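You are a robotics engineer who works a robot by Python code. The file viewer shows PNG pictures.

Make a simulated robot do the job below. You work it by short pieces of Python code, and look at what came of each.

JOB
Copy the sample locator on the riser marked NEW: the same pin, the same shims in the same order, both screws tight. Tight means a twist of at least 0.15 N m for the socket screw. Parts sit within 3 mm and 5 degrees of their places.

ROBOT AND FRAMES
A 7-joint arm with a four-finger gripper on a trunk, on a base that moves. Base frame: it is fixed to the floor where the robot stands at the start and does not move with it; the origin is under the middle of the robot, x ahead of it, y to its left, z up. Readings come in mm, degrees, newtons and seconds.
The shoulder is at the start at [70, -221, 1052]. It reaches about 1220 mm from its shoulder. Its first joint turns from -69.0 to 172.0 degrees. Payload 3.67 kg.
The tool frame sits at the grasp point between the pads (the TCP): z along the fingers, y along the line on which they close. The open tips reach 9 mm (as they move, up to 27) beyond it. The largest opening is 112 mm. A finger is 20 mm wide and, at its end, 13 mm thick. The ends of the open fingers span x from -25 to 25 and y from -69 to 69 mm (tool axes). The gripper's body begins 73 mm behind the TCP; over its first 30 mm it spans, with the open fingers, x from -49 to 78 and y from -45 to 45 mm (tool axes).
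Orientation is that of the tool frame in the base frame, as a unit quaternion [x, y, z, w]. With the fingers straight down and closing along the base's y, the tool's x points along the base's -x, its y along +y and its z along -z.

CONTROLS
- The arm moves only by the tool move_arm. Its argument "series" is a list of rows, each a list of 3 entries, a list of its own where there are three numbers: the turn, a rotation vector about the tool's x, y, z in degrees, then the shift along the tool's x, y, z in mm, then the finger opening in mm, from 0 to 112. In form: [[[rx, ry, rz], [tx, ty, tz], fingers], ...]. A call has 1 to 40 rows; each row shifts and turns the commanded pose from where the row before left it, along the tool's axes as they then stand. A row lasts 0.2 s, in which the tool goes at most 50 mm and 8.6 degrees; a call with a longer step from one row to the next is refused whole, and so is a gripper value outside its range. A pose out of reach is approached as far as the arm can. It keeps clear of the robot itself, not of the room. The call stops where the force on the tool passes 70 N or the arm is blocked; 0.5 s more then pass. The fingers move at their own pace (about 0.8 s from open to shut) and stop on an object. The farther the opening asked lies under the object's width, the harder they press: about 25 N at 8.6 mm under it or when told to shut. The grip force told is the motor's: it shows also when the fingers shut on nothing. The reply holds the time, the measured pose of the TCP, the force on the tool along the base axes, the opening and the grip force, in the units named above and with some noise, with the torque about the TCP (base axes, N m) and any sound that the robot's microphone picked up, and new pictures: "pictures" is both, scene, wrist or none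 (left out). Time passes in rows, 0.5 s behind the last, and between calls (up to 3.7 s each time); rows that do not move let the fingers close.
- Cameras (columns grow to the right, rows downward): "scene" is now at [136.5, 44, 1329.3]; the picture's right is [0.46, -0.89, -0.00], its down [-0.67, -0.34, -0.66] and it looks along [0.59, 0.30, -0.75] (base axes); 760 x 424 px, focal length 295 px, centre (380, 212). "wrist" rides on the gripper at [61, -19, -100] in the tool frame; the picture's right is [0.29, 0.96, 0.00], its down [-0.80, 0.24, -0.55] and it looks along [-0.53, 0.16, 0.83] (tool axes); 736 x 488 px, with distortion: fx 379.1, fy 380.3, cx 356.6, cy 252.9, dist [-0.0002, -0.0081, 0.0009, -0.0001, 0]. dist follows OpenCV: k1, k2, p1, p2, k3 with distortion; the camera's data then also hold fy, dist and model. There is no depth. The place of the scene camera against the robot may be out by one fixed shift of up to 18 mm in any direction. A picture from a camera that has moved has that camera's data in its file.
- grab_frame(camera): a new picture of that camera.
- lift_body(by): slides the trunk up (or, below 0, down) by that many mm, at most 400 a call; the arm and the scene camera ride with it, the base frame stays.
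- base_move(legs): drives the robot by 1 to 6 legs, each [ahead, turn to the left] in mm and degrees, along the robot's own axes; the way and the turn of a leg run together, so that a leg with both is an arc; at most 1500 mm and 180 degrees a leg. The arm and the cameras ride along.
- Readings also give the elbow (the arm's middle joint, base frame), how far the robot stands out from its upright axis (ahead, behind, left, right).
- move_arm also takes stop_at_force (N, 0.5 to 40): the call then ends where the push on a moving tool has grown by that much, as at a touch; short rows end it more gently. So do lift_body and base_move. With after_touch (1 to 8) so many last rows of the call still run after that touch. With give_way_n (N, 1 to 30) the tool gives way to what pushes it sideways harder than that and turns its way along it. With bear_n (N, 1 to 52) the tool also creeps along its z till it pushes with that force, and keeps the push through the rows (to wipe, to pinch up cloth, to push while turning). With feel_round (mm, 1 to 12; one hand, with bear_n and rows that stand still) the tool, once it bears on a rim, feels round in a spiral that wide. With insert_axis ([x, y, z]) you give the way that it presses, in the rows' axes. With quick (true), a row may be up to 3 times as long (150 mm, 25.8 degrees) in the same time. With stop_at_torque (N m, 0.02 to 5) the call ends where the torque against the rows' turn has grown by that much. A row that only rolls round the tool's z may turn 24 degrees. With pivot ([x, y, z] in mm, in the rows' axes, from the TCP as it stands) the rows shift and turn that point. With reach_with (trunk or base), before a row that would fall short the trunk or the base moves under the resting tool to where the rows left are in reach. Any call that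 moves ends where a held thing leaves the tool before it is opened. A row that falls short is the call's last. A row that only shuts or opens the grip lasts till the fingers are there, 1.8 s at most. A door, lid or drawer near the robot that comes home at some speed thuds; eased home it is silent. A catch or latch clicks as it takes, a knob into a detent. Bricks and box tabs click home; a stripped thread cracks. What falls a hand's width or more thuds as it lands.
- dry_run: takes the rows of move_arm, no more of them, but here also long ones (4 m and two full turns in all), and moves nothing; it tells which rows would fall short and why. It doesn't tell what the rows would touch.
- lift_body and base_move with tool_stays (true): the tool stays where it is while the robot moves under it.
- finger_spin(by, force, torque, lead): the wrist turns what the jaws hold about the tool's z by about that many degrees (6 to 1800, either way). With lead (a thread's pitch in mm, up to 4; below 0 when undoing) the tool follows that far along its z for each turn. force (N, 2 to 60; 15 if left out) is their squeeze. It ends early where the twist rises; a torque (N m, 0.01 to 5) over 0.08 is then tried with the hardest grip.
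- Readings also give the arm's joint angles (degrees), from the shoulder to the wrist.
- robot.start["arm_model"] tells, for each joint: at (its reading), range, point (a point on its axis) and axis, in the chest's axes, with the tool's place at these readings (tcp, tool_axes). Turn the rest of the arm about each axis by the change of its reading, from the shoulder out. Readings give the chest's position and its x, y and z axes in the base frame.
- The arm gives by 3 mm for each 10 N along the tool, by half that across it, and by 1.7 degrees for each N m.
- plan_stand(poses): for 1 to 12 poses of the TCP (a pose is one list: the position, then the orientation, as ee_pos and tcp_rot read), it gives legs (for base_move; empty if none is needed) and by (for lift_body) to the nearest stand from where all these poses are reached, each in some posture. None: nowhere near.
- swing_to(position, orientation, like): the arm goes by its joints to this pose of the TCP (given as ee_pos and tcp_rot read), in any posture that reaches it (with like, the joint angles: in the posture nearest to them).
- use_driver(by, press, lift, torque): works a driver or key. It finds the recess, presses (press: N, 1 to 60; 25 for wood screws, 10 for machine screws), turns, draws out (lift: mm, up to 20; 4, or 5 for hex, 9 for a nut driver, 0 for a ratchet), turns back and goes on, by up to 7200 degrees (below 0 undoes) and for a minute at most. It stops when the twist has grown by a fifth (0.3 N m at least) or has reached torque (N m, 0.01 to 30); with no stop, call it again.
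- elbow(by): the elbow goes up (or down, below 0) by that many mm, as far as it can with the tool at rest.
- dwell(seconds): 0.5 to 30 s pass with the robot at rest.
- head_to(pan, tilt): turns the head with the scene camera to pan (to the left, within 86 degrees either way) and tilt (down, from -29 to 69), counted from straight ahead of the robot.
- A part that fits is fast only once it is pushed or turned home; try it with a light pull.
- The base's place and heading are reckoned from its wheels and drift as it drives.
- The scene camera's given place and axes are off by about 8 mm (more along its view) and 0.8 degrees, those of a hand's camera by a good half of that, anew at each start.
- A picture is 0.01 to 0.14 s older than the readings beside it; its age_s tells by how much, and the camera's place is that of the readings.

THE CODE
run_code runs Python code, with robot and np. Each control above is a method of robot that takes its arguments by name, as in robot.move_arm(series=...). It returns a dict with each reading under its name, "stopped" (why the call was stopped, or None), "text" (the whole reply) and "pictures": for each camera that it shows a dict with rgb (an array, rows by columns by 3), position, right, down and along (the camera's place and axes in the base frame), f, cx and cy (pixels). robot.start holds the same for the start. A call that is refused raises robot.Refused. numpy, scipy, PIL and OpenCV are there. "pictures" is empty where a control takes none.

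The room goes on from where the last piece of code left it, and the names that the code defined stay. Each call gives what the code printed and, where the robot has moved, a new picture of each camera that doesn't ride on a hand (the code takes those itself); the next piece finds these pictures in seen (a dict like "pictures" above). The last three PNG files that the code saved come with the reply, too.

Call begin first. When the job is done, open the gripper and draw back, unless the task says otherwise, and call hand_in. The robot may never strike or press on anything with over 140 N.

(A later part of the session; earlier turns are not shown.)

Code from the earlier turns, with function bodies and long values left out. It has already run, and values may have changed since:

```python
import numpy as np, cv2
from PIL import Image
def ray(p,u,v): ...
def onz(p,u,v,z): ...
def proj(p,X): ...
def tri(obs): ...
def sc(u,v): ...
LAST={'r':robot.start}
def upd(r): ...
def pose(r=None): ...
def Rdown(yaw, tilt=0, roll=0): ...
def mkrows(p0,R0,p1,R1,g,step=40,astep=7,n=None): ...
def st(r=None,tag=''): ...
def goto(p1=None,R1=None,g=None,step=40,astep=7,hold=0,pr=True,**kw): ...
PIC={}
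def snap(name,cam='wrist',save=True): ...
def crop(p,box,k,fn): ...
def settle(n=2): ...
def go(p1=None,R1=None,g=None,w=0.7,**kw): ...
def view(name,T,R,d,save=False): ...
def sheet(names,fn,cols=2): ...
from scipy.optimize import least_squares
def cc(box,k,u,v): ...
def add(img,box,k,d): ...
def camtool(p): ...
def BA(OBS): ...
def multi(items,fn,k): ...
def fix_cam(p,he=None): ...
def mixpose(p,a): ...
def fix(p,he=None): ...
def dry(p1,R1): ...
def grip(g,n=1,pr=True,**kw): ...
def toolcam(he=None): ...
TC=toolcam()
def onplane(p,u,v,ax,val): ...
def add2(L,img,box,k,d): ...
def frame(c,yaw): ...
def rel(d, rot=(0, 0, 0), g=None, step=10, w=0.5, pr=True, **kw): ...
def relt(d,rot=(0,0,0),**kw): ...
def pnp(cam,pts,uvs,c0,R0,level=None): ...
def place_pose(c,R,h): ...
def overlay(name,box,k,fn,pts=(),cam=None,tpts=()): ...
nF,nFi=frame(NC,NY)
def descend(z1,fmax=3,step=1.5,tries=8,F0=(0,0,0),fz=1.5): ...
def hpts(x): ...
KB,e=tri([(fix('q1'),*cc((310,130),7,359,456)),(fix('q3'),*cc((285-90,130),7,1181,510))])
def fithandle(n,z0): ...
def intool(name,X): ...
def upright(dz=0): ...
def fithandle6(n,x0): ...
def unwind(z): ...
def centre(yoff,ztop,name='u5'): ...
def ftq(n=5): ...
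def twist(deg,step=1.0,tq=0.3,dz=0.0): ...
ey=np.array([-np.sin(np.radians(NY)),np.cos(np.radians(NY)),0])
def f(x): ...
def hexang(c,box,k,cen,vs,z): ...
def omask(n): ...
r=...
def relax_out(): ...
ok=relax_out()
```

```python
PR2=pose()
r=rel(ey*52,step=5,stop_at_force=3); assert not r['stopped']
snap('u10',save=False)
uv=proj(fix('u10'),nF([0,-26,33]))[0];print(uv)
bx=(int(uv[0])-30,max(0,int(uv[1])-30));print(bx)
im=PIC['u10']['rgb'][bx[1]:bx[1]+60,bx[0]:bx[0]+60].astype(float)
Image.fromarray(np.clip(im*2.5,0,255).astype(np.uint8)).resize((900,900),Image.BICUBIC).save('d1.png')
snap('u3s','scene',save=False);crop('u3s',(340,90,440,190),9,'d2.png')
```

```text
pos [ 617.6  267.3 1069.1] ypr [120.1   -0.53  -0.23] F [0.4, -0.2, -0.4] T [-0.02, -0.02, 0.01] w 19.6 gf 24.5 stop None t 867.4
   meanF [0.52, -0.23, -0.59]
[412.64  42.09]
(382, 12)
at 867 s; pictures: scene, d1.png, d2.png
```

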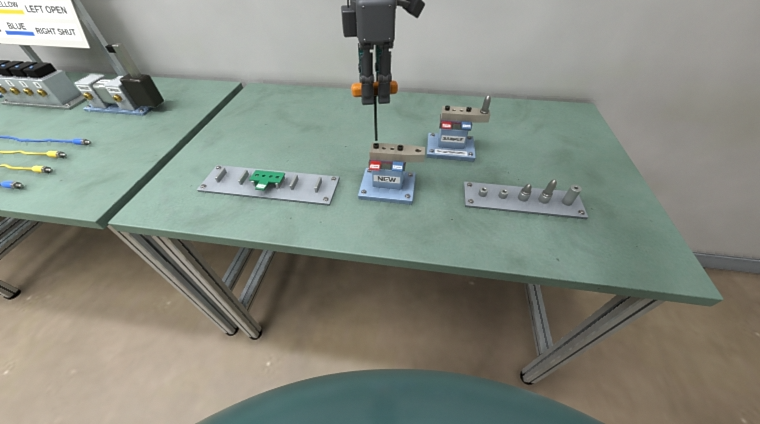

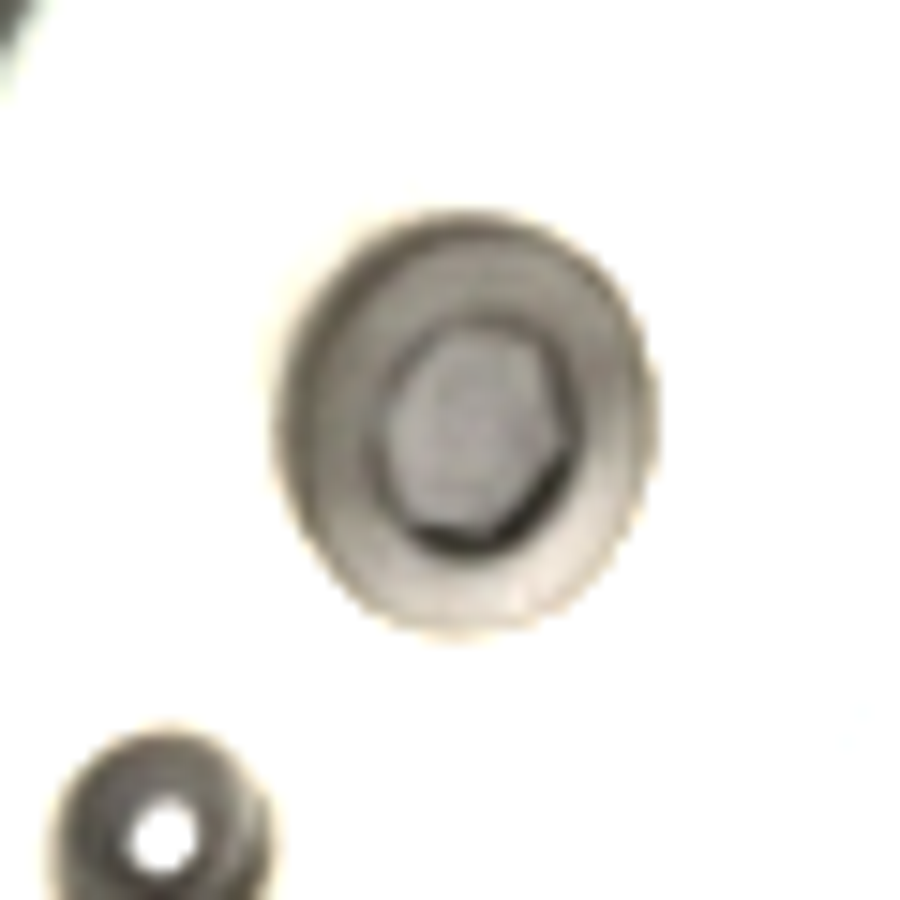

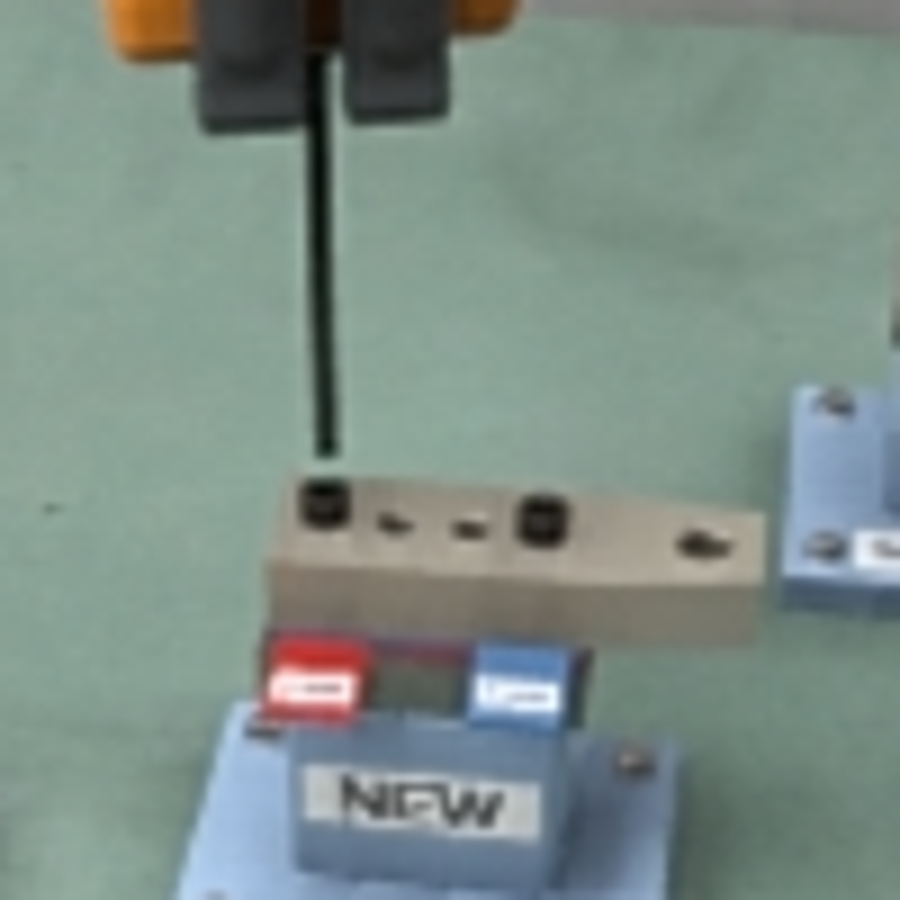

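```python
hexang(fix('u10'),(382,12),15,(468,430),[(538,335),(565,437),(487,533),(408,520),(450,325)],939)
```

```text
[629.03 216.6  939.  ] [ -0.09 -26.67  29.  ] [39.6 43.2 32.9 42.6 32.1]
at 867 s; pictures: none, as the robot has not moved
```

```python
rel([0,0,0],rot=(0,0,20))
r=rel([0,0,-17],step=1,stop_at_force=4)
ftq(2)
```

```text
pos [ 618.7  267.  1069.1] ypr [139.98  -0.95  -0.26] F [0.5, 0.3, -0.4] T [-0.01, 0.02, 0.01] w 19.6 gf 24.5 stop None t 869.0
   meanF [0.06, 0.18, -0.85]
STOP pos [ 618.   267.6 1054.6] ypr [140.23  -0.88  -0.41] F [-0.1, -0.8, 1.5] T [0.03, 0.08, 0.02] w 19.6 gf 25.3 stop stopped in row 17: the force on the tool changed by as much as was asked; the commanded pose now lies on the row's line, as far along as the tool got t 873.0
 pos [ 618.   267.6 1054.6] ypr [140.23  -0.88  -0.41] F [-1.0, 0.5, -0.1] T [0.03, 0.08, 0.05] w 19.6 gf 24.8 stop None t 873.5
   meanF [-0.79, 0.36, 0.64]
pos [ 618.   267.6 1054.6] yaw 140.23 F [-0.53  0.3   0.67] T [0.02, 0.1, -0.005]
at 875 s; pictures: scene
```

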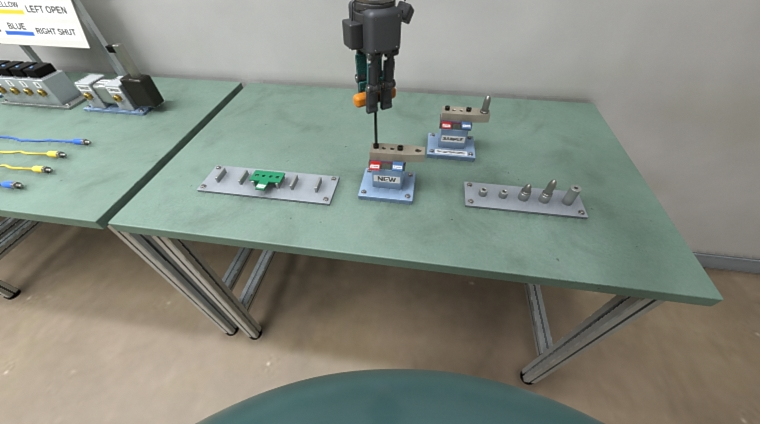

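```python
rel([0,0,-0.8],step=0.4,pr=False)
for i in range(12):
    r=twist(2,1.0,0.5); tz=r['ft_torque'][2]; F,T=ftq(2)
    if r['stopped'] or tz>0.46: break
print(LAST['r']['joint angles'])
```

```text
stopped: None T [-0.05, 0.0, -0.03]
pos [ 617.6  268.1 1054.7] yaw 138.53 F [-0.45 -0.01  3.33] T [0.03, 0.025, 0.005]
stopped: None T [0.01, 0.16, 0.05]
pos [ 618.   266.2 1054.3] yaw 136.06 F [-1.48  0.4   3.51] T [0.07, 0.14, 0.005]
stopped: None T [-0.01, 0.14, 0.05]
pos [ 617.9  266.5 1054.3] yaw 134.36 F [-2.03  0.02  3.46] T [0.005, 0.21, 0.015]
stopped: None T [-0.03, -0.06, 0.4]
pos [ 617.9  266.2 1054.3] yaw 133.08 F [-1.5   1.26  3.48] T [0.0, -0.035, 0.35]
stopped: None T [-0.06, -0.05, 0.45]
pos [ 617.8  266.3 1054.3] yaw 130.82 F [-1.12  1.01  0.49] T [-0.025, -0.035, 0.325]
stopped: None T [-0.03, -0.01, 0.45]
pos [ 617.7  266.4 1054.2] yaw 128.92 F [-1.09  1.08  0.38] T [-0.03, -0.03, 0.385]
stopped: None T [-0.02, -0.02, 0.4]
pos [ 617.7  266.5 1054.2] yaw 126.92 F [-1.01  0.87  0.72] T [-0.02, -0.035, 0.385]
stopped: None T [0.02, -0.16, 0.45]
pos [ 617.7  266.5 1054.2] yaw 124.98 F [-0.94  0.61  0.68] T [0.01, -0.12, 0.375]
stopped: None T [0.01, -0.03, 0.45]
pos [ 617.6  266.5 1054.2] yaw 123.03 F [-0.46  0.52  3.25] T [-0.02, 0.175, 0.38]
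stopped: None T [-0.01, -0.16, 0.42]
pos [ 617.7  266.5 1054.2] yaw 120.77 F [-0.46  1.28  3.19] T [0.005, 0.035, 0.37]
stopped: None T [0.01, 0.02, 0.4]
pos [ 617.7  266.5 1054.2] yaw 118.82 F [-1.39  1.42  2.81] T [-0.025, -0.115, 0.425]
stopped: None T [-0.02, 0.0, 0.47]
pos [ 617.7  266.5 1054.2] yaw 117.07 F [-1.14  1.6   2.86] T [-0.05, -0.03, 0.435]
[145.8, 14.1, 43.6, 102.6, 144.0, 63.4, 136.6]
at 895 s; pictures: scene
```

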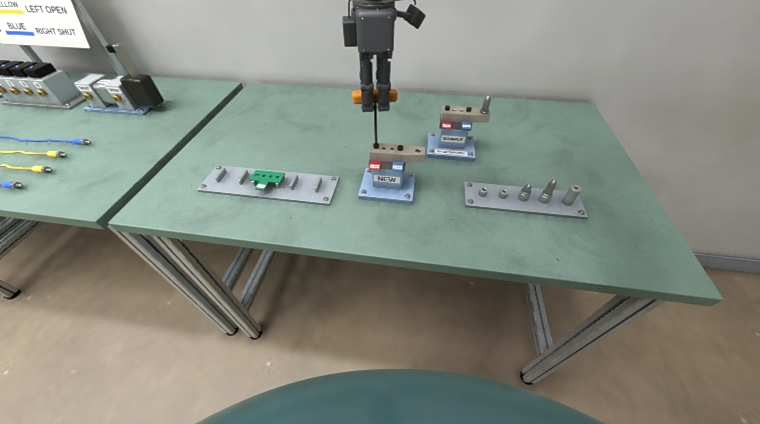

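```python
ok=relax_out();print(ok)
assert ok
r=rel([0,0,40],step=4,stop_at_force=4); assert not r['stopped']
PC=np.array([400,100,1170.])
go([520,200,1160],None,step=25)
go(PC,Rdown(110),step=25)
for i,y in enumerate((-250,-160,-70,20)):
    go(PC,Rdown(y),astep=8); snap('tv%d'%i,'scene',save=False)
multi([('tv%d'%i,(380,100,100,140)) for i in range(4)],'d1.png',5)
print(LAST['r']['joint angles'])
```

```text
stopped: None T [0.03, 0.0, 0.1]
pos [ 617.7  266.4 1054.2] yaw 117.49 F [-1.35  0.76  3.04] T [0.02, 0.035, 0.195]
stopped: None T [0.06, 0.0, 0.02]
pos [ 618.   266.  1054.2] yaw 118.25 F [-0.43  0.61  3.21] T [0.075, 0.065, 0.03]
stopped: None T [-0.01, -0.02, 0.03]
pos [ 617.6  267.1 1055.1] yaw 119.17 F [-0.67  0.26  0.81] T [0.025, 0.02, 0.02]
 pos [ 617.   267.9 1069.1] ypr [119.17  -0.53  -0.22] F [-0.4, -1.2, -1.0] T [0.01, -0.01, 0.01] w 19.6 gf 24.8 stop None t 903.4
   meanF [0.05, -0.2, -0.32]
True
 pos [ 617.3  266.8 1108. ] ypr [119.17  -0.53  -0.22] F [-0.2, -0.5, -0.6] T [-0.03, 0.03, 0.0] w 19.6 gf 25.2 stop None t 906.6
   meanF [-0.17, 0.38, -0.63]
 pos [ 521.4  199.3 1159.6] ypr [119.17  -0.53  -0.22] F [0.6, 0.6, -0.8] T [0.02, 0.01, -0.03] w 19.6 gf 24.7 stop None t 909.0
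 pos [ 399.1   98.8 1171.6] ypr [110.36  -0.41   0.01] F [0.6, 0.5, -0.4] T [-0.03, 0.0, -0.01] w 19.6 gf 25.7 stop None t 911.6
 pos [ 399.8  100.9 1170.2] ypr [109.79  -0.16  -0.03] F [-0.3, -0.6, -1.1] T [0.0, 0.03, -0.03] w 19.6 gf 24.9 stop None t 912.8
 pos [ 400.2  101.  1168. ] ypr [-159.85   -0.38    0.17] F [1.3, 1.1, -0.5] T [-0.02, 0.03, 0.0] w 19.6 gf 25.0 stop None t 916.4
 pos [ 402.    97.1 1172. ] ypr [-70.21   0.07   0.09] F [0.2, 0.9, -0.6] T [0.01, 0.01, 0.02] w 19.6 gf 24.6 stop None t 919.9
 pos [ 398.3  102.1 1169.3] ypr [20.04 -0.25  0.07] F [0.4, -0.1, -0.1] T [-0.04, -0.01, -0.03] w 19.6 gf 24.9 stop None t 923.5
[118.1, 38.7, 108.7, 128.1, 130.4, 102.4, -80.1]
at 924 s; pictures: scene, d1.png
```

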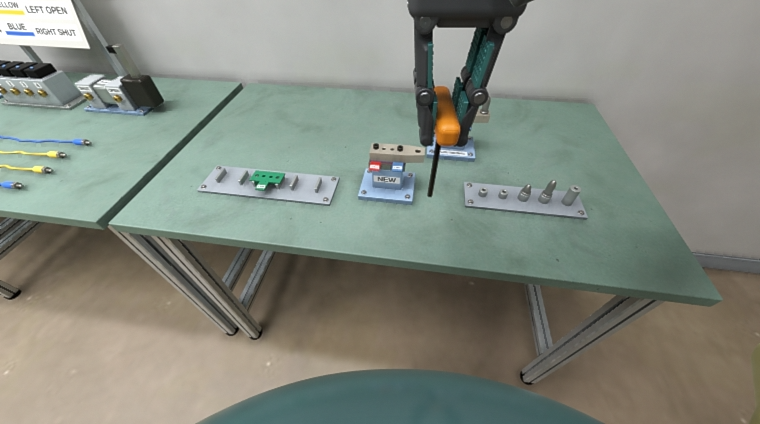

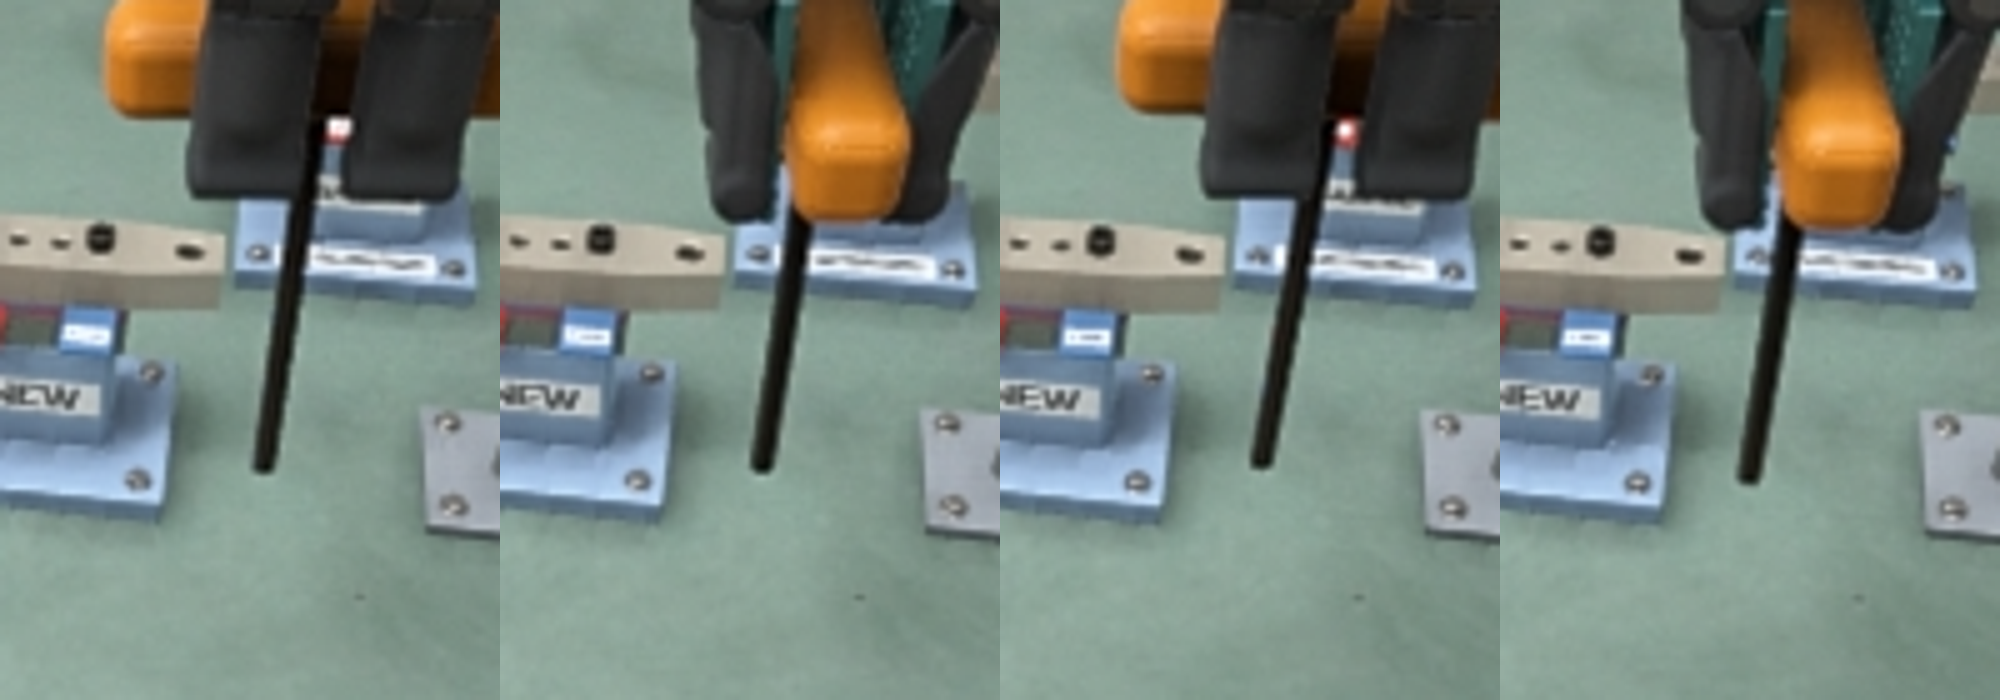

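```python
new=[(264,466),(762,466),(1262,462),(1750,478)]
def f(x):
    e=[]
    for i in range(4):
        c=PIC['tv%d'%i];p,R=c['ee'];e+=list(proj(c,p+R.apply([x[0],x[1],118])+x[2:5])[0]-cc((380-100*i,100),5,*new[i]))
    return np.r_[e,x[2:5]/15]
s_=least_squares(f,[0,0,0,0,0]);print(s_.x,np.sqrt(np.mean(s_.fun**2)))
TIP=np.r_[s_.x[:2],118]
RKT=Rdown(13.2)
p=np.array([715.5,-153.9,873+8])-RKT.apply(TIP);print(p)
go([p[0],p[1],1110],RKT,step=25)
go(p+[0,0,12],RKT,step=15)
go(p,RKT,step=4)
snap('u9',save=False);snap('u9s','scene',save=False);crop('u9s',(530,130,630,230),9,'d1.png')
print(intool('u9',KB), pose()[0]+pose()[1].apply(TIP))
```

```text
[ 2.38  0.48 14.8  -3.29 12.42] 0.4992360131580543
[ 717.93 -153.83  999.  ]
 pos [ 717.2 -155.2 1110.7] ypr [13.55 -0.31 -0.27] F [0.0, 0.2, -0.7] T [0.0, 0.0, -0.01] w 19.6 gf 25.0 stop None t 928.2
 pos [ 718.6 -153.8 1012.4] ypr [12.97  0.46  0.05] F [-0.1, -0.2, -1.0] T [-0.05, 0.01, 0.0] w 19.6 gf 24.7 stop None t 930.8
 pos [ 718.  -154.1  999. ] ypr [13.1  -0.15  0.33] F [0.2, -0.2, -0.8] T [0.01, 0.0, 0.04] w 19.6 gf 24.7 stop None t 932.7
[  2.55   0.32 125.09] [ 715.73 -153.44  881.  ]
at 933 s; pictures: scene, d1.png
```

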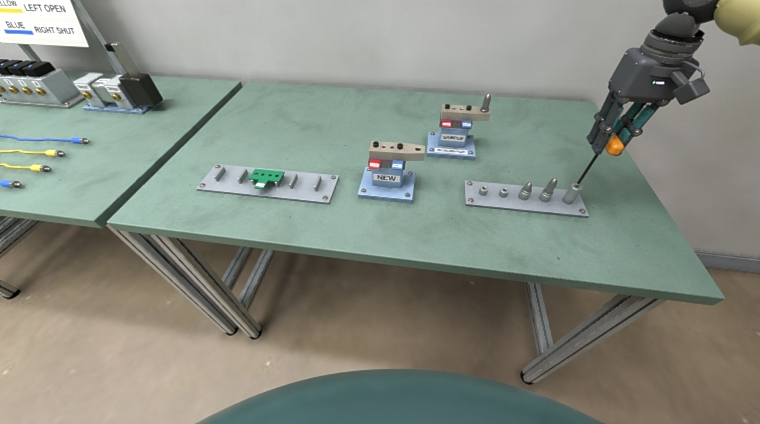

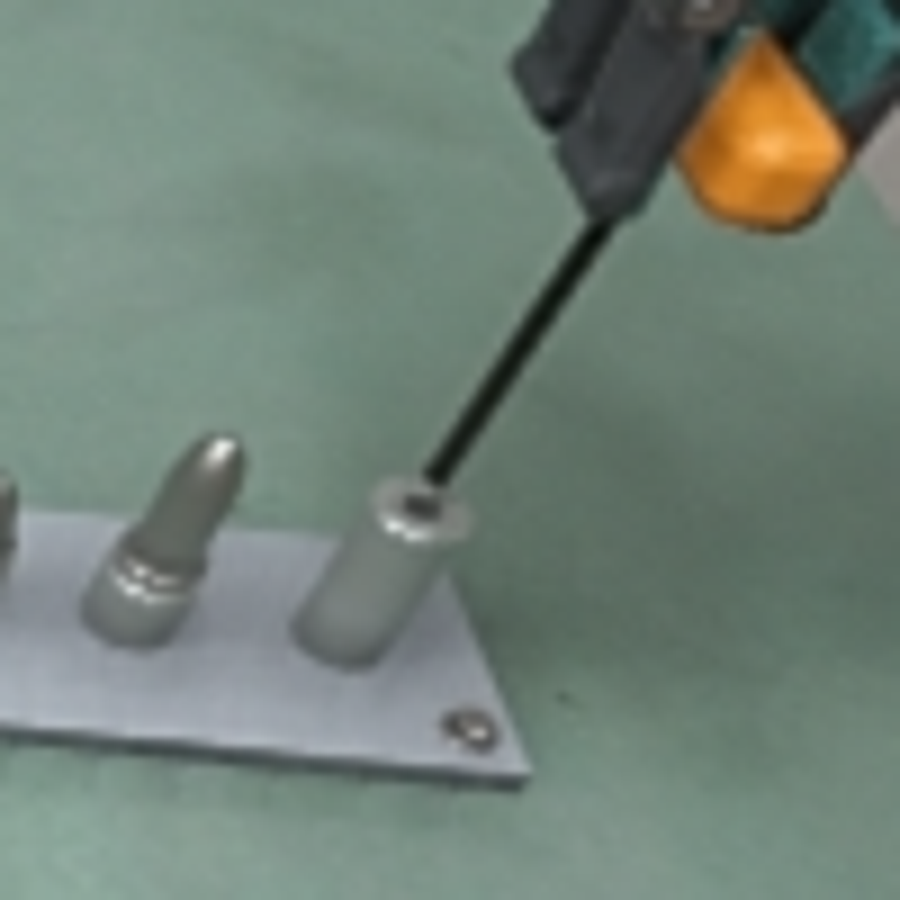

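```python
r=rel([0,0,-16],step=1.5,stop_at_force=3)
if not r['stopped']:
    descend(943,fmax=4,step=2.5,F0=np.array([0,0,-0.7]),fz=0.6,tries=2)
snap('u9s','scene',save=False);crop('u9s',(530,130,630,230),9,'d1.png')
```

```text
STOP pos [ 717.9 -154.1  990. ] ypr [13.1  -0.03  0.23] F [-0.2, -0.7, -0.2] T [-0.06, 0.02, -0.01] w 19.6 gf 24.6 stop stopped in row 8: the force on the tool changed by as much as was asked; the commanded pose now lies on the row's line, as far along as the tool got t 934.8
 pos [ 717.9 -154.1  990. ] ypr [13.1  -0.03  0.23] F [-0.5, -0.5, 0.4] T [-0.05, 0.03, 0.05] w 19.6 gf 25.1 stop None t 935.3
   meanF [-0.54, -0.61, -0.2]
at 935 s; pictures: scene, d1.png
```

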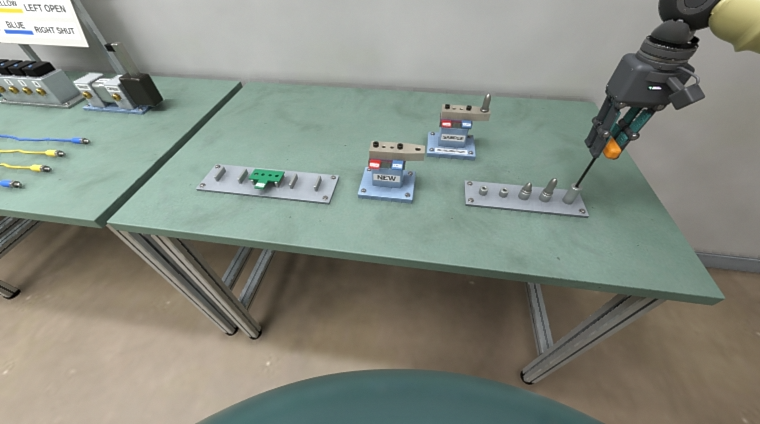

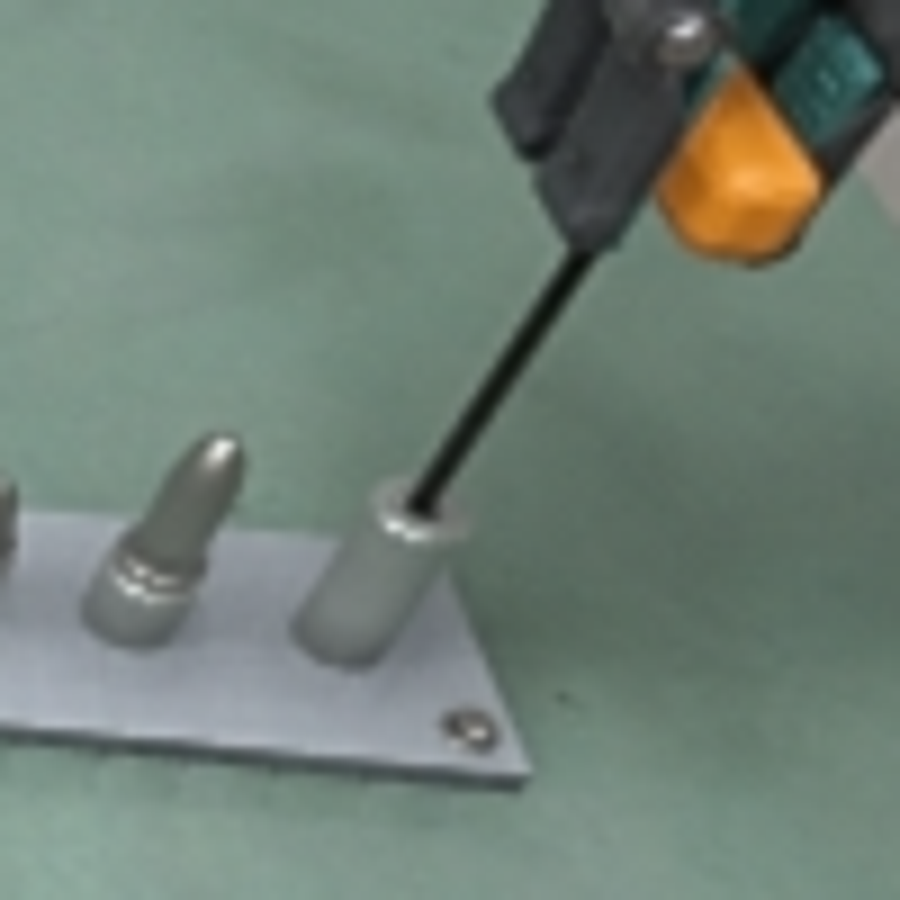

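```python
rel([-0.6,-0.6,0.3])
r=rel([0,0,-10],step=1.2,stop_at_force=4)
if not r['stopped']:
    descend(943,fmax=4,step=2.5,F0=np.array([0,0,-0.7]),fz=0.6,tries=2)
snap('u9s','scene',save=False);crop('u9s',(530,130,630,230),9,'d1.png')
```

```text
pos [ 717.8 -154.4  990.5] ypr [13.08 -0.15  0.33] F [0.6, -1.2, -0.6] T [0.01, 0.0, -0.01] w 19.6 gf 24.4 stop None t 936.2
   meanF [-0.07, 0.01, -0.38]
 pos [ 717.6 -154.   980.2] ypr [13.09  0.21  0.14] F [-0.1, -1.1, -0.2] T [-0.09, 0.08, 0.02] w 19.6 gf 24.5 stop None t 939.0
   meanF [-0.35, -0.64, -0.2]
STOP pos [ 717.  -154.7  945. ] ypr [13.09  0.1   0.13] F [-0.6, -1.7, -0.5] T [-0.09, 0.04, -0.03] w 19.6 gf 24.8 stop stopped in row 15: the force on the tool changed by as much as was asked; the commanded pose now lies on the row's line, as far along as the tool got t 942.8
 pos [ 717.1 -154.7  945. ] ypr [13.09  0.09  0.24] F [-0.6, -1.3, -0.3] T [-0.05, 0.07, -0.05] w 19.6 gf 24.8 stop None t 943.3
   meanF [-0.52, -1.44, -0.76]
 pos [ 717.2 -155.   944.8] ypr [13.09 -0.04  0.34] F [-1.5, 0.8, 1.3] T [0.03, 0.08, 0.02] w 19.6 gf 24.5 stop None t 944.2
   meanF [-0.98, 0.6, 0.51]
 pos [ 717.1 -155.2  944.8] ypr [13.08 -0.05  0.46] F [-1.1, 0.8, 3.0] T [0.07, 0.09, 0.04] w 19.6 gf 24.6 stop None t 945.1
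   meanF [-1.43, 0.67, 3.12]
at 945 s; pictures: scene, d1.png
```

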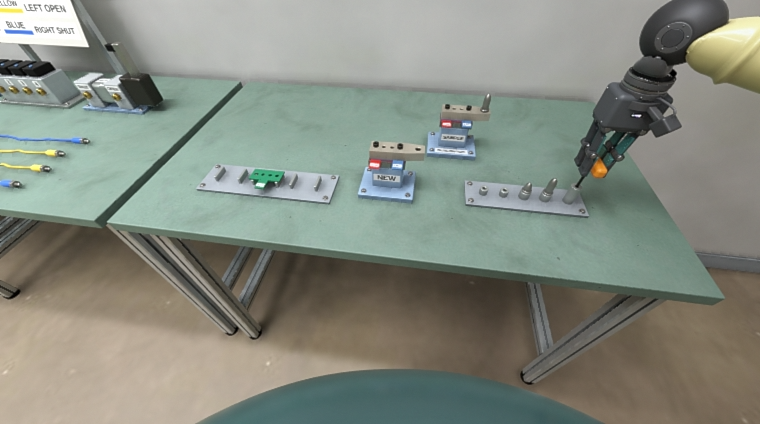

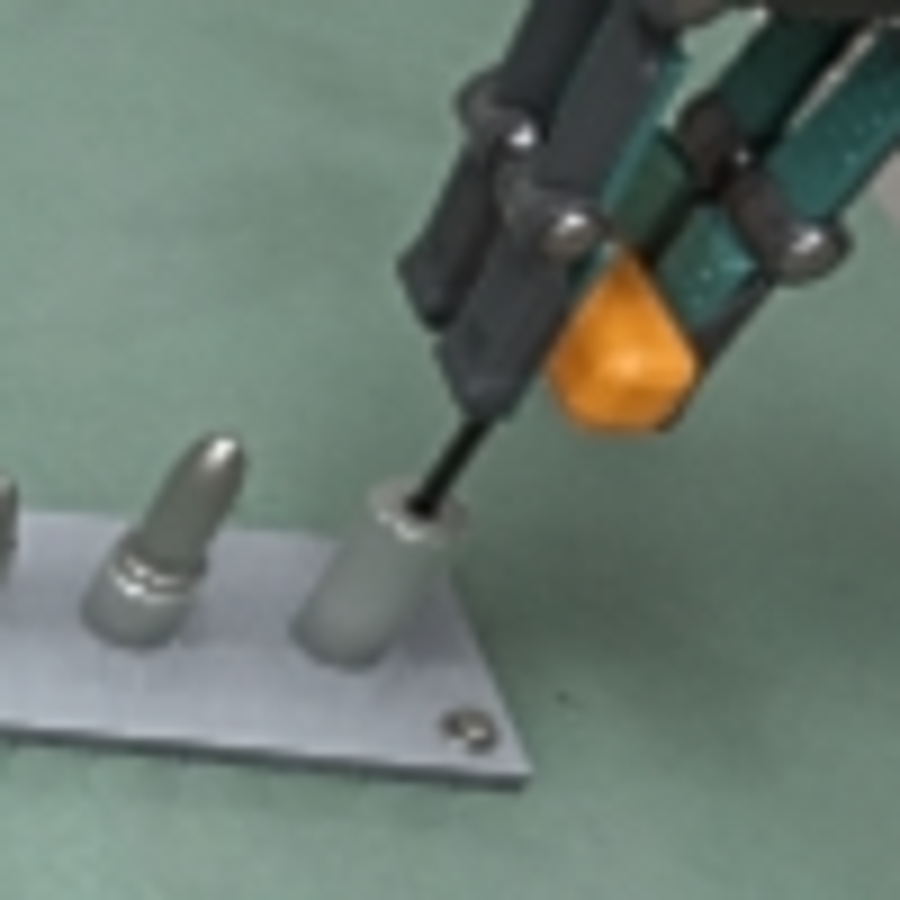

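```python
rel([0,0,0.7],pr=False)
grip(25,1);grip(40,2)
rel([0,0,80],step=8)
RP_=Rdown(-77)
LP=np.array([703.3,-105.5])
go([LP[0],LP[1],1030],RP_,g=34)
go([LP[0],LP[1],985],RP_,step=15)
snap('w1')
```

```text
pos [ 717.4 -154.8  945.8] ypr [13.1   0.07  0.35] F [-0.8, 0.0, -0.5] T [0.01, -0.04, 0.01] w 24.5 gf 0.0 stop None t 946.9
 pos [ 717.5 -154.4  946.3] ypr [13.1   0.07  0.35] F [-0.5, 1.2, -0.3] T [0.0, 0.03, 0.01] w 40.3 gf 0.1 stop None t 947.8
 pos [ 717.9 -153.2 1022.5] ypr [12.97 -0.1  -0.13] F [0.3, -0.3, -0.1] T [0.0, 0.0, -0.03] w 40.3 gf 0.0 stop None t 950.7
   meanF [0.36, 0.15, 0.2]
 pos [ 702.5 -107.3 1032.5] ypr [-76.67   0.14   0.18] F [-0.6, 0.1, -0.2] T [-0.03, 0.03, -0.02] w 34.0 gf 0.0 stop None t 954.4
 pos [ 704.9 -104.9  983.8] ypr [-77.25  -0.05  -0.25] F [0.3, -0.5, 0.6] T [0.01, -0.01, -0.01] w 34.0 gf 0.1 stop None t 956.3
at 956 s; pictures: scene, w1.png
```

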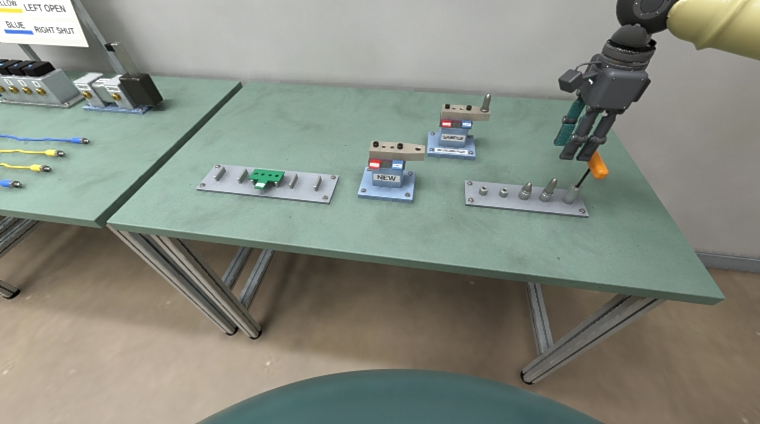

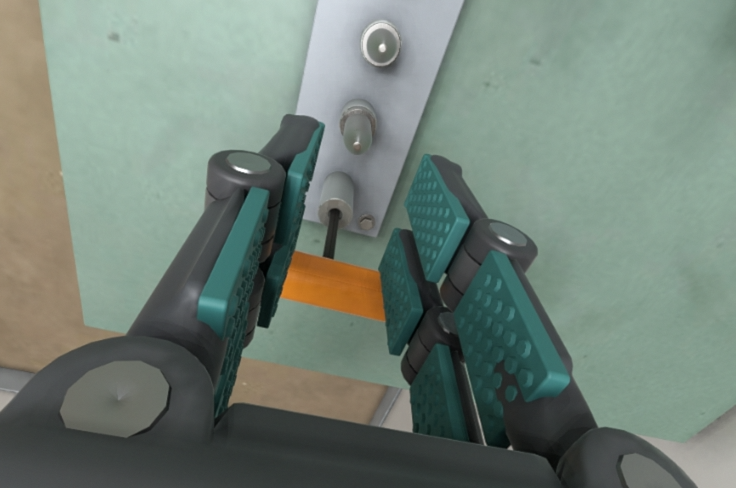

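```python
z=pose()[0][2]
X=onplane(TC,357,147,2,z-889);print(X,'handle lower edge',onplane(TC,335,260,2,z-932),'upper',onplane(TC,335,284,2,z-947))
relt([X[0]-0.1,X[1]+0.55,0])
r=rel([0,0,925-pose()[0][2]],step=6,stop_at_force=3)
snap('w2');crop('w2',(290,60,450,220),6,'d1.png')
```

```text
[-1.54  0.78 94.8 ] handle lower edge [-43.76   2.36  51.8 ] upper [-46.2    3.79  36.8 ]
 pos [ 704.4 -106.3  985.1] ypr [-77.25  -0.05  -0.25] F [-0.4, 0.0, 0.0] T [-0.02, 0.02, -0.01] w 34.0 gf 0.1 stop None t 957.4
   meanF [-0.01, 0.19, 0.15]
 pos [ 705.2 -106.3  924.3] ypr [-77.25  -0.05  -0.25] F [-0.3, 0.3, 0.4] T [-0.01, 0.0, 0.01] w 34.0 gf 0.1 stop None t 960.7
   meanF [-0.07, -0.16, 0.3]
at 961 s; pictures: scene, w2.png, d1.png
```

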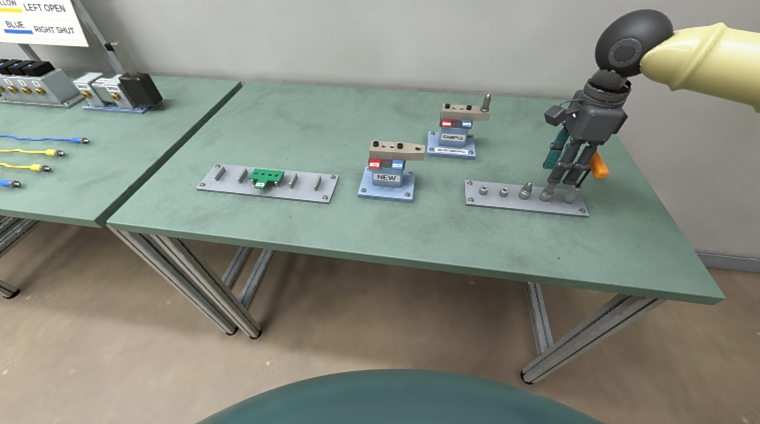

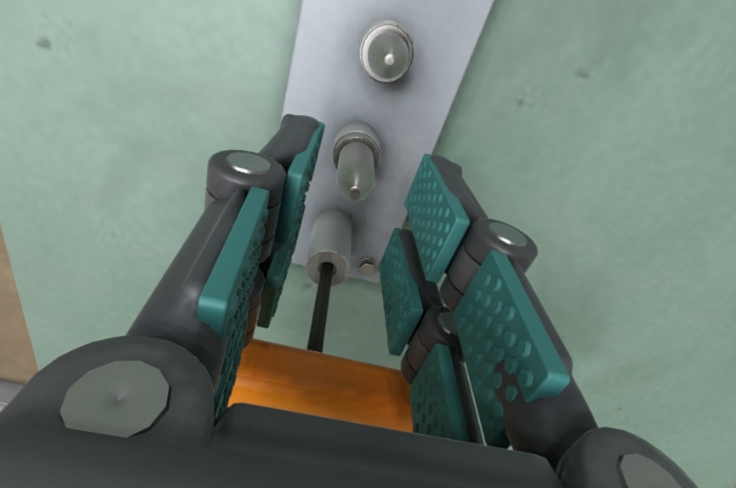

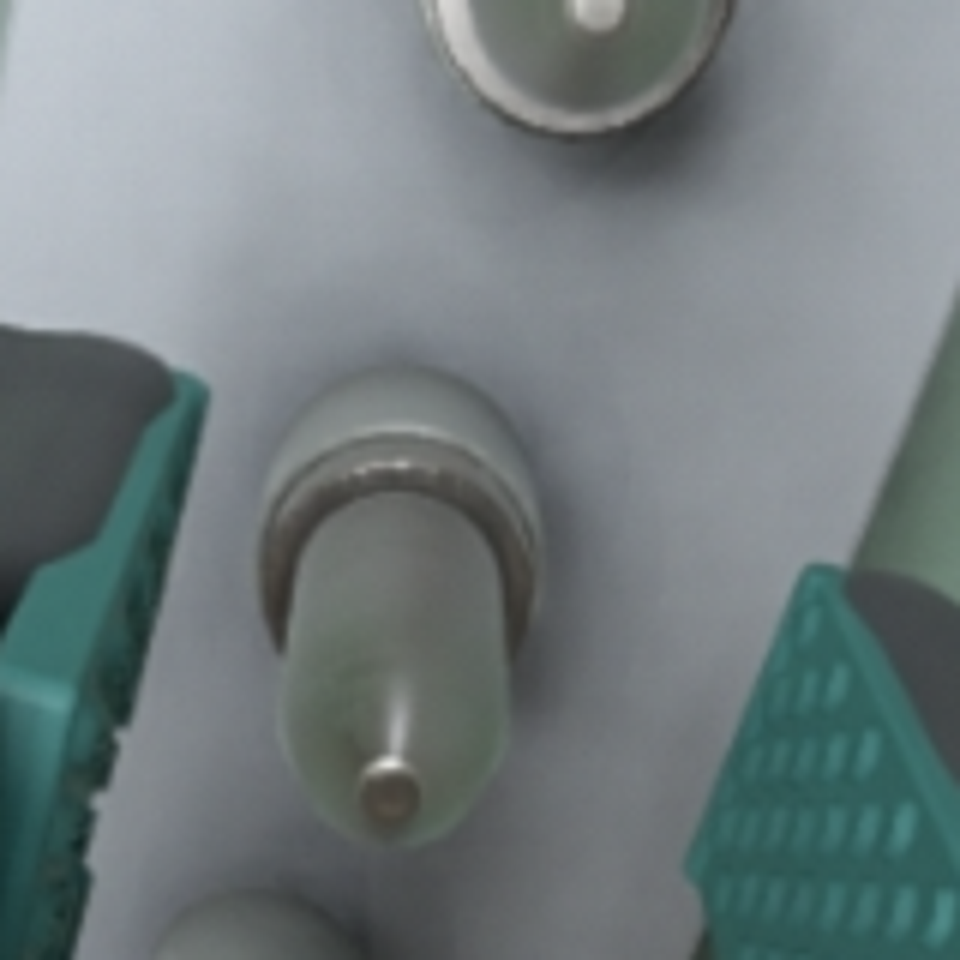

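```python
z=pose()[0][2]
X=onplane(TC,*cc((290,60),6,390,796),2,z-889);X2=onplane(TC,*cc((290,60),6,398,590),2,z-852);print(X,X2)
X=(X+X2)/2
relt([X[0]-0.1,X[1]+0.55,0],g=28)
r=rel([0,0,887-pose()[0][2]],step=3,stop_at_force=3); assert not r['stopped']
grip(20,1);grip(3,3);upd(robot.dwell(seconds=0.5));st();print(LAST['r']['mean force'])
ZP=pose()[0][2]
snap('w3');crop('w3',(280,110,440,290),6,'d1.png')
```

```text
[ 0.24 -0.57 35.3 ] [ 0.53 -0.31 72.3 ]
 pos [ 704.8 -106.4  924.7] ypr [-77.25  -0.05  -0.25] F [-0.5, 0.6, 0.3] T [0.02, -0.05, -0.04] w 28.0 gf 0.0 stop None t 961.7
   meanF [-0.22, 0.17, 0.06]
 pos [ 704.9 -107.3  886.4] ypr [-77.18  -0.14  -0.18] F [-0.2, -0.8, -0.7] T [-0.02, -0.01, 0.05] w 28.0 gf 0.1 stop None t 965.2
   meanF [0.2, -0.27, 0.16]
 pos [ 704.9 -106.8  886. ] ypr [-77.18   0.02  -0.16] F [-0.3, 0.4, -0.8] T [0.01, 0.01, -0.01] w 20.1 gf 0.0 stop None t 965.8
 pos [ 704.6 -106.   885.9] ypr [-77.25   0.2   -0.3 ] F [-1.1, 1.2, 0.2] T [0.07, 0.03, -0.04] w 11.9 gf 19.1 stop None t 966.8
 pos [ 704.6 -106.   885.9] ypr [-77.25   0.2   -0.3 ] F [-0.8, 1.7, 0.2] T [0.09, 0.04, 0.02] w 11.9 gf 18.8 stop None t 967.3
[-0.34, 1.17, 0.03]
at 967 s; pictures: scene, w3.png, d1.png
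```

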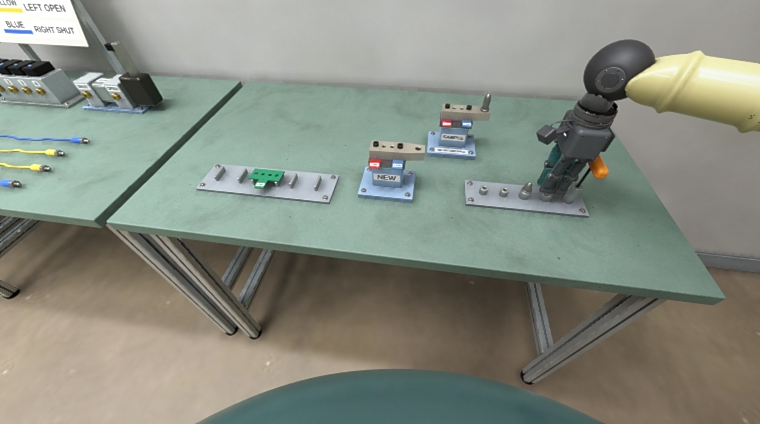

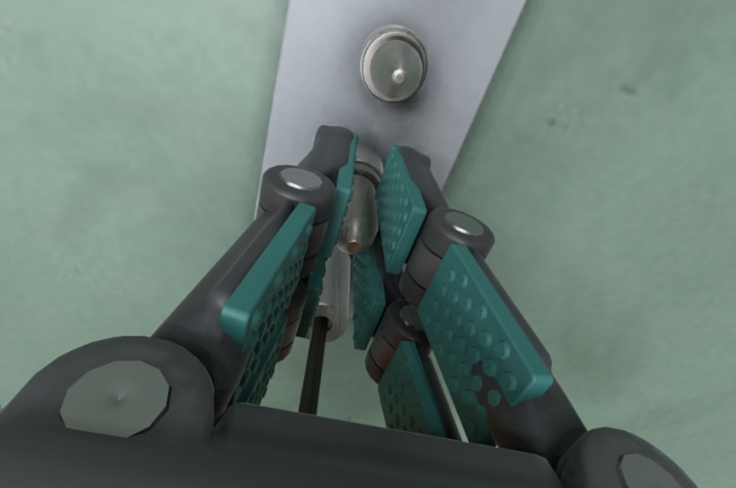

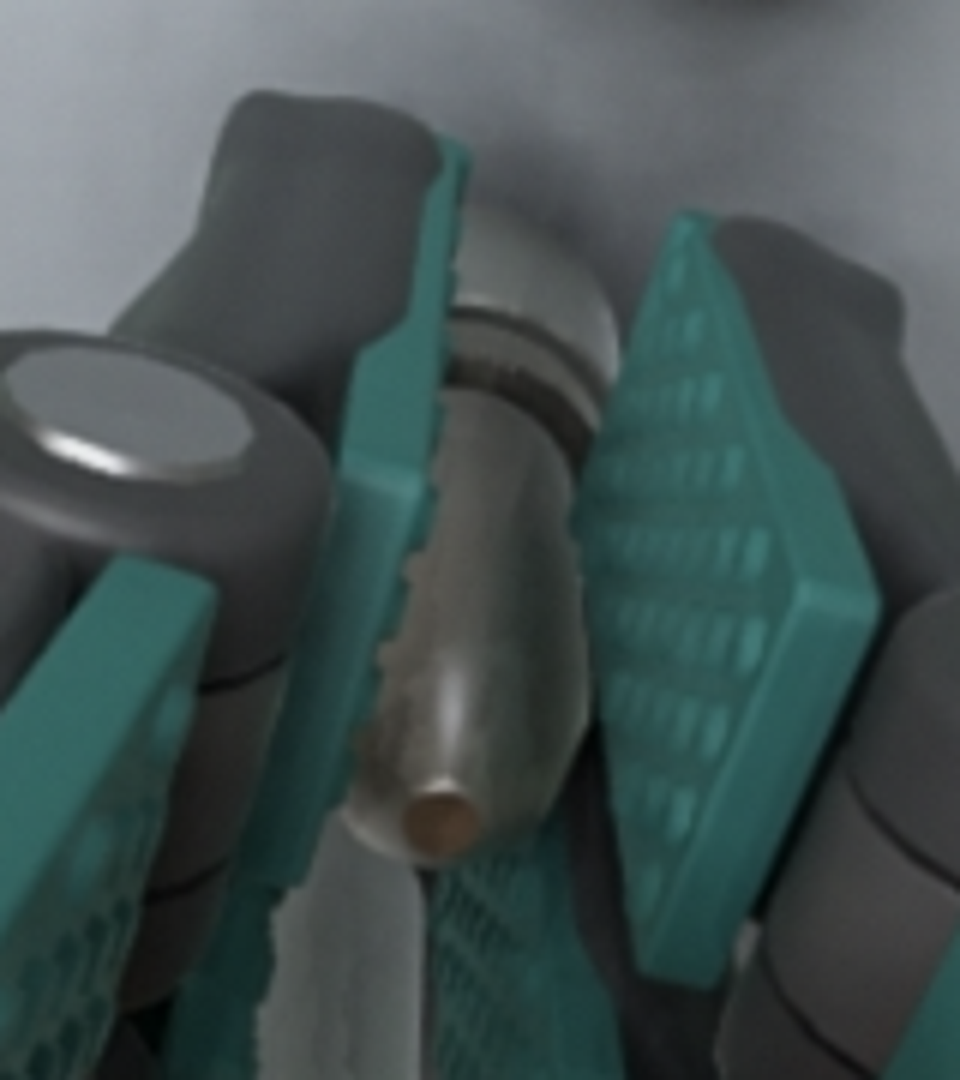

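```python
print(onplane(TC,*cc((280,110),6,442,823),2,ZP-889))
r=rel([0,0,30],step=2,stop_at_force=8)
snap('w4',save=False);crop('w4',(280,110,440,290),6,'d1.png')
snap('u9s','scene',save=False);crop('u9s',(510,120,610,220),9,'d2.png')
```

```text
[ 0.29 -0.7  -3.1 ]
 pos [ 704.9 -106.6  916.6] ypr [-77.25   0.04  -0.32] F [0.8, 0.3, -0.4] T [0.01, 0.01, -0.01] w 11.9 gf 19.5 stop None t 971.2
   meanF [0.27, 0.03, -0.72]
at 971 s; pictures: scene, d1.png, d2.png
```

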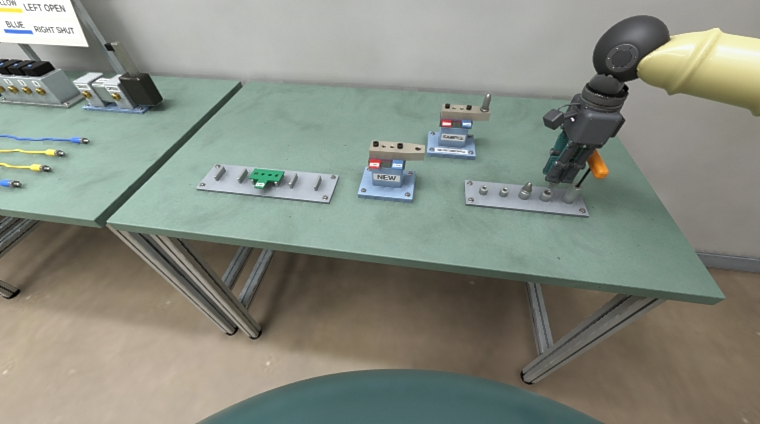

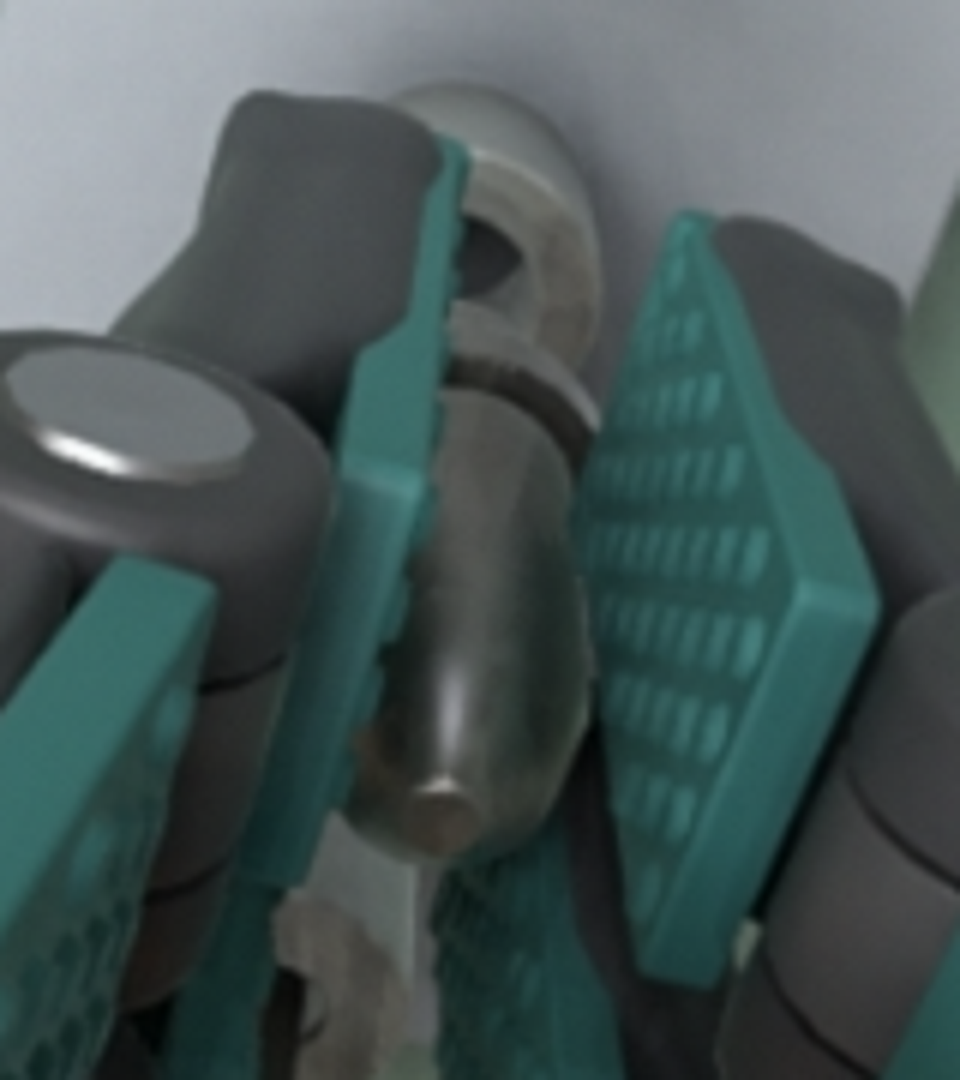

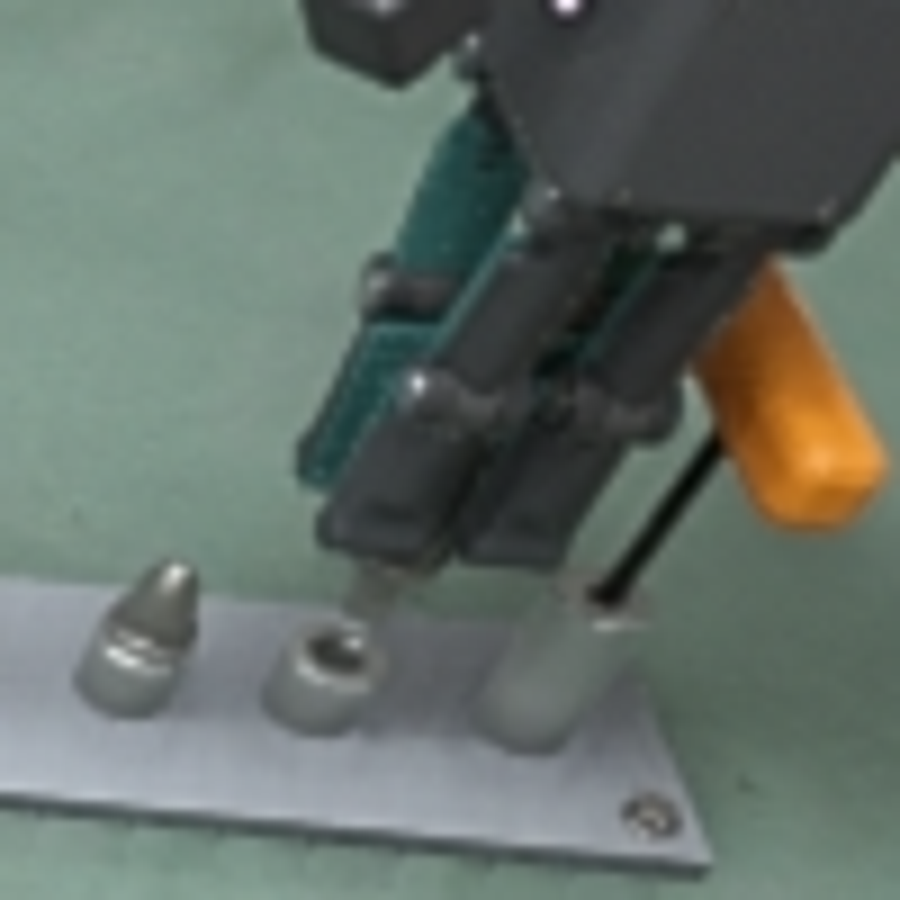

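```python
r=rel([0,0,125],step=10,stop_at_force=8); assert not r['stopped']
HP=nF([0,-64,25]);print(HP)
go([HP[0],HP[1],1042],RP_,step=25)
go([HP[0],HP[1],1020],RP_,step=8)
snap('w5');overlay('w5',(280,10,480,260),5,'d1.png',[nF(v) for v in [(0,26,33),(0,-26,33),(0,-64,25),(0,-9,25),(0,9,25)]])
snap('u3s','scene',save=False);crop('u3s',(360,90,460,190),9,'d2.png')
```

```text
pos [ 703.5 -106.7 1041.9] ypr [-77.25   0.04  -0.32] F [0.8, 0.3, -0.5] T [-0.01, 0.02, 0.0] w 11.9 gf 18.8 stop None t 977.1
   meanF [0.16, 0.33, -1.0]
[637.55 180.25 935.  ]
 pos [ 637.7  181.4 1041.2] ypr [-77.18  -0.09   0.07] F [-0.2, 0.3, -1.0] T [0.0, -0.04, -0.01] w 11.9 gf 18.7 stop None t 980.6
 pos [ 636.5  178.9 1020.1] ypr [-76.76   0.     0.  ] F [0.3, -0.1, -0.5] T [-0.02, 0.02, -0.01] w 11.9 gf 18.7 stop None t 982.3
at 982 s; pictures: scene, w5.png, d1.png, d2.png
```

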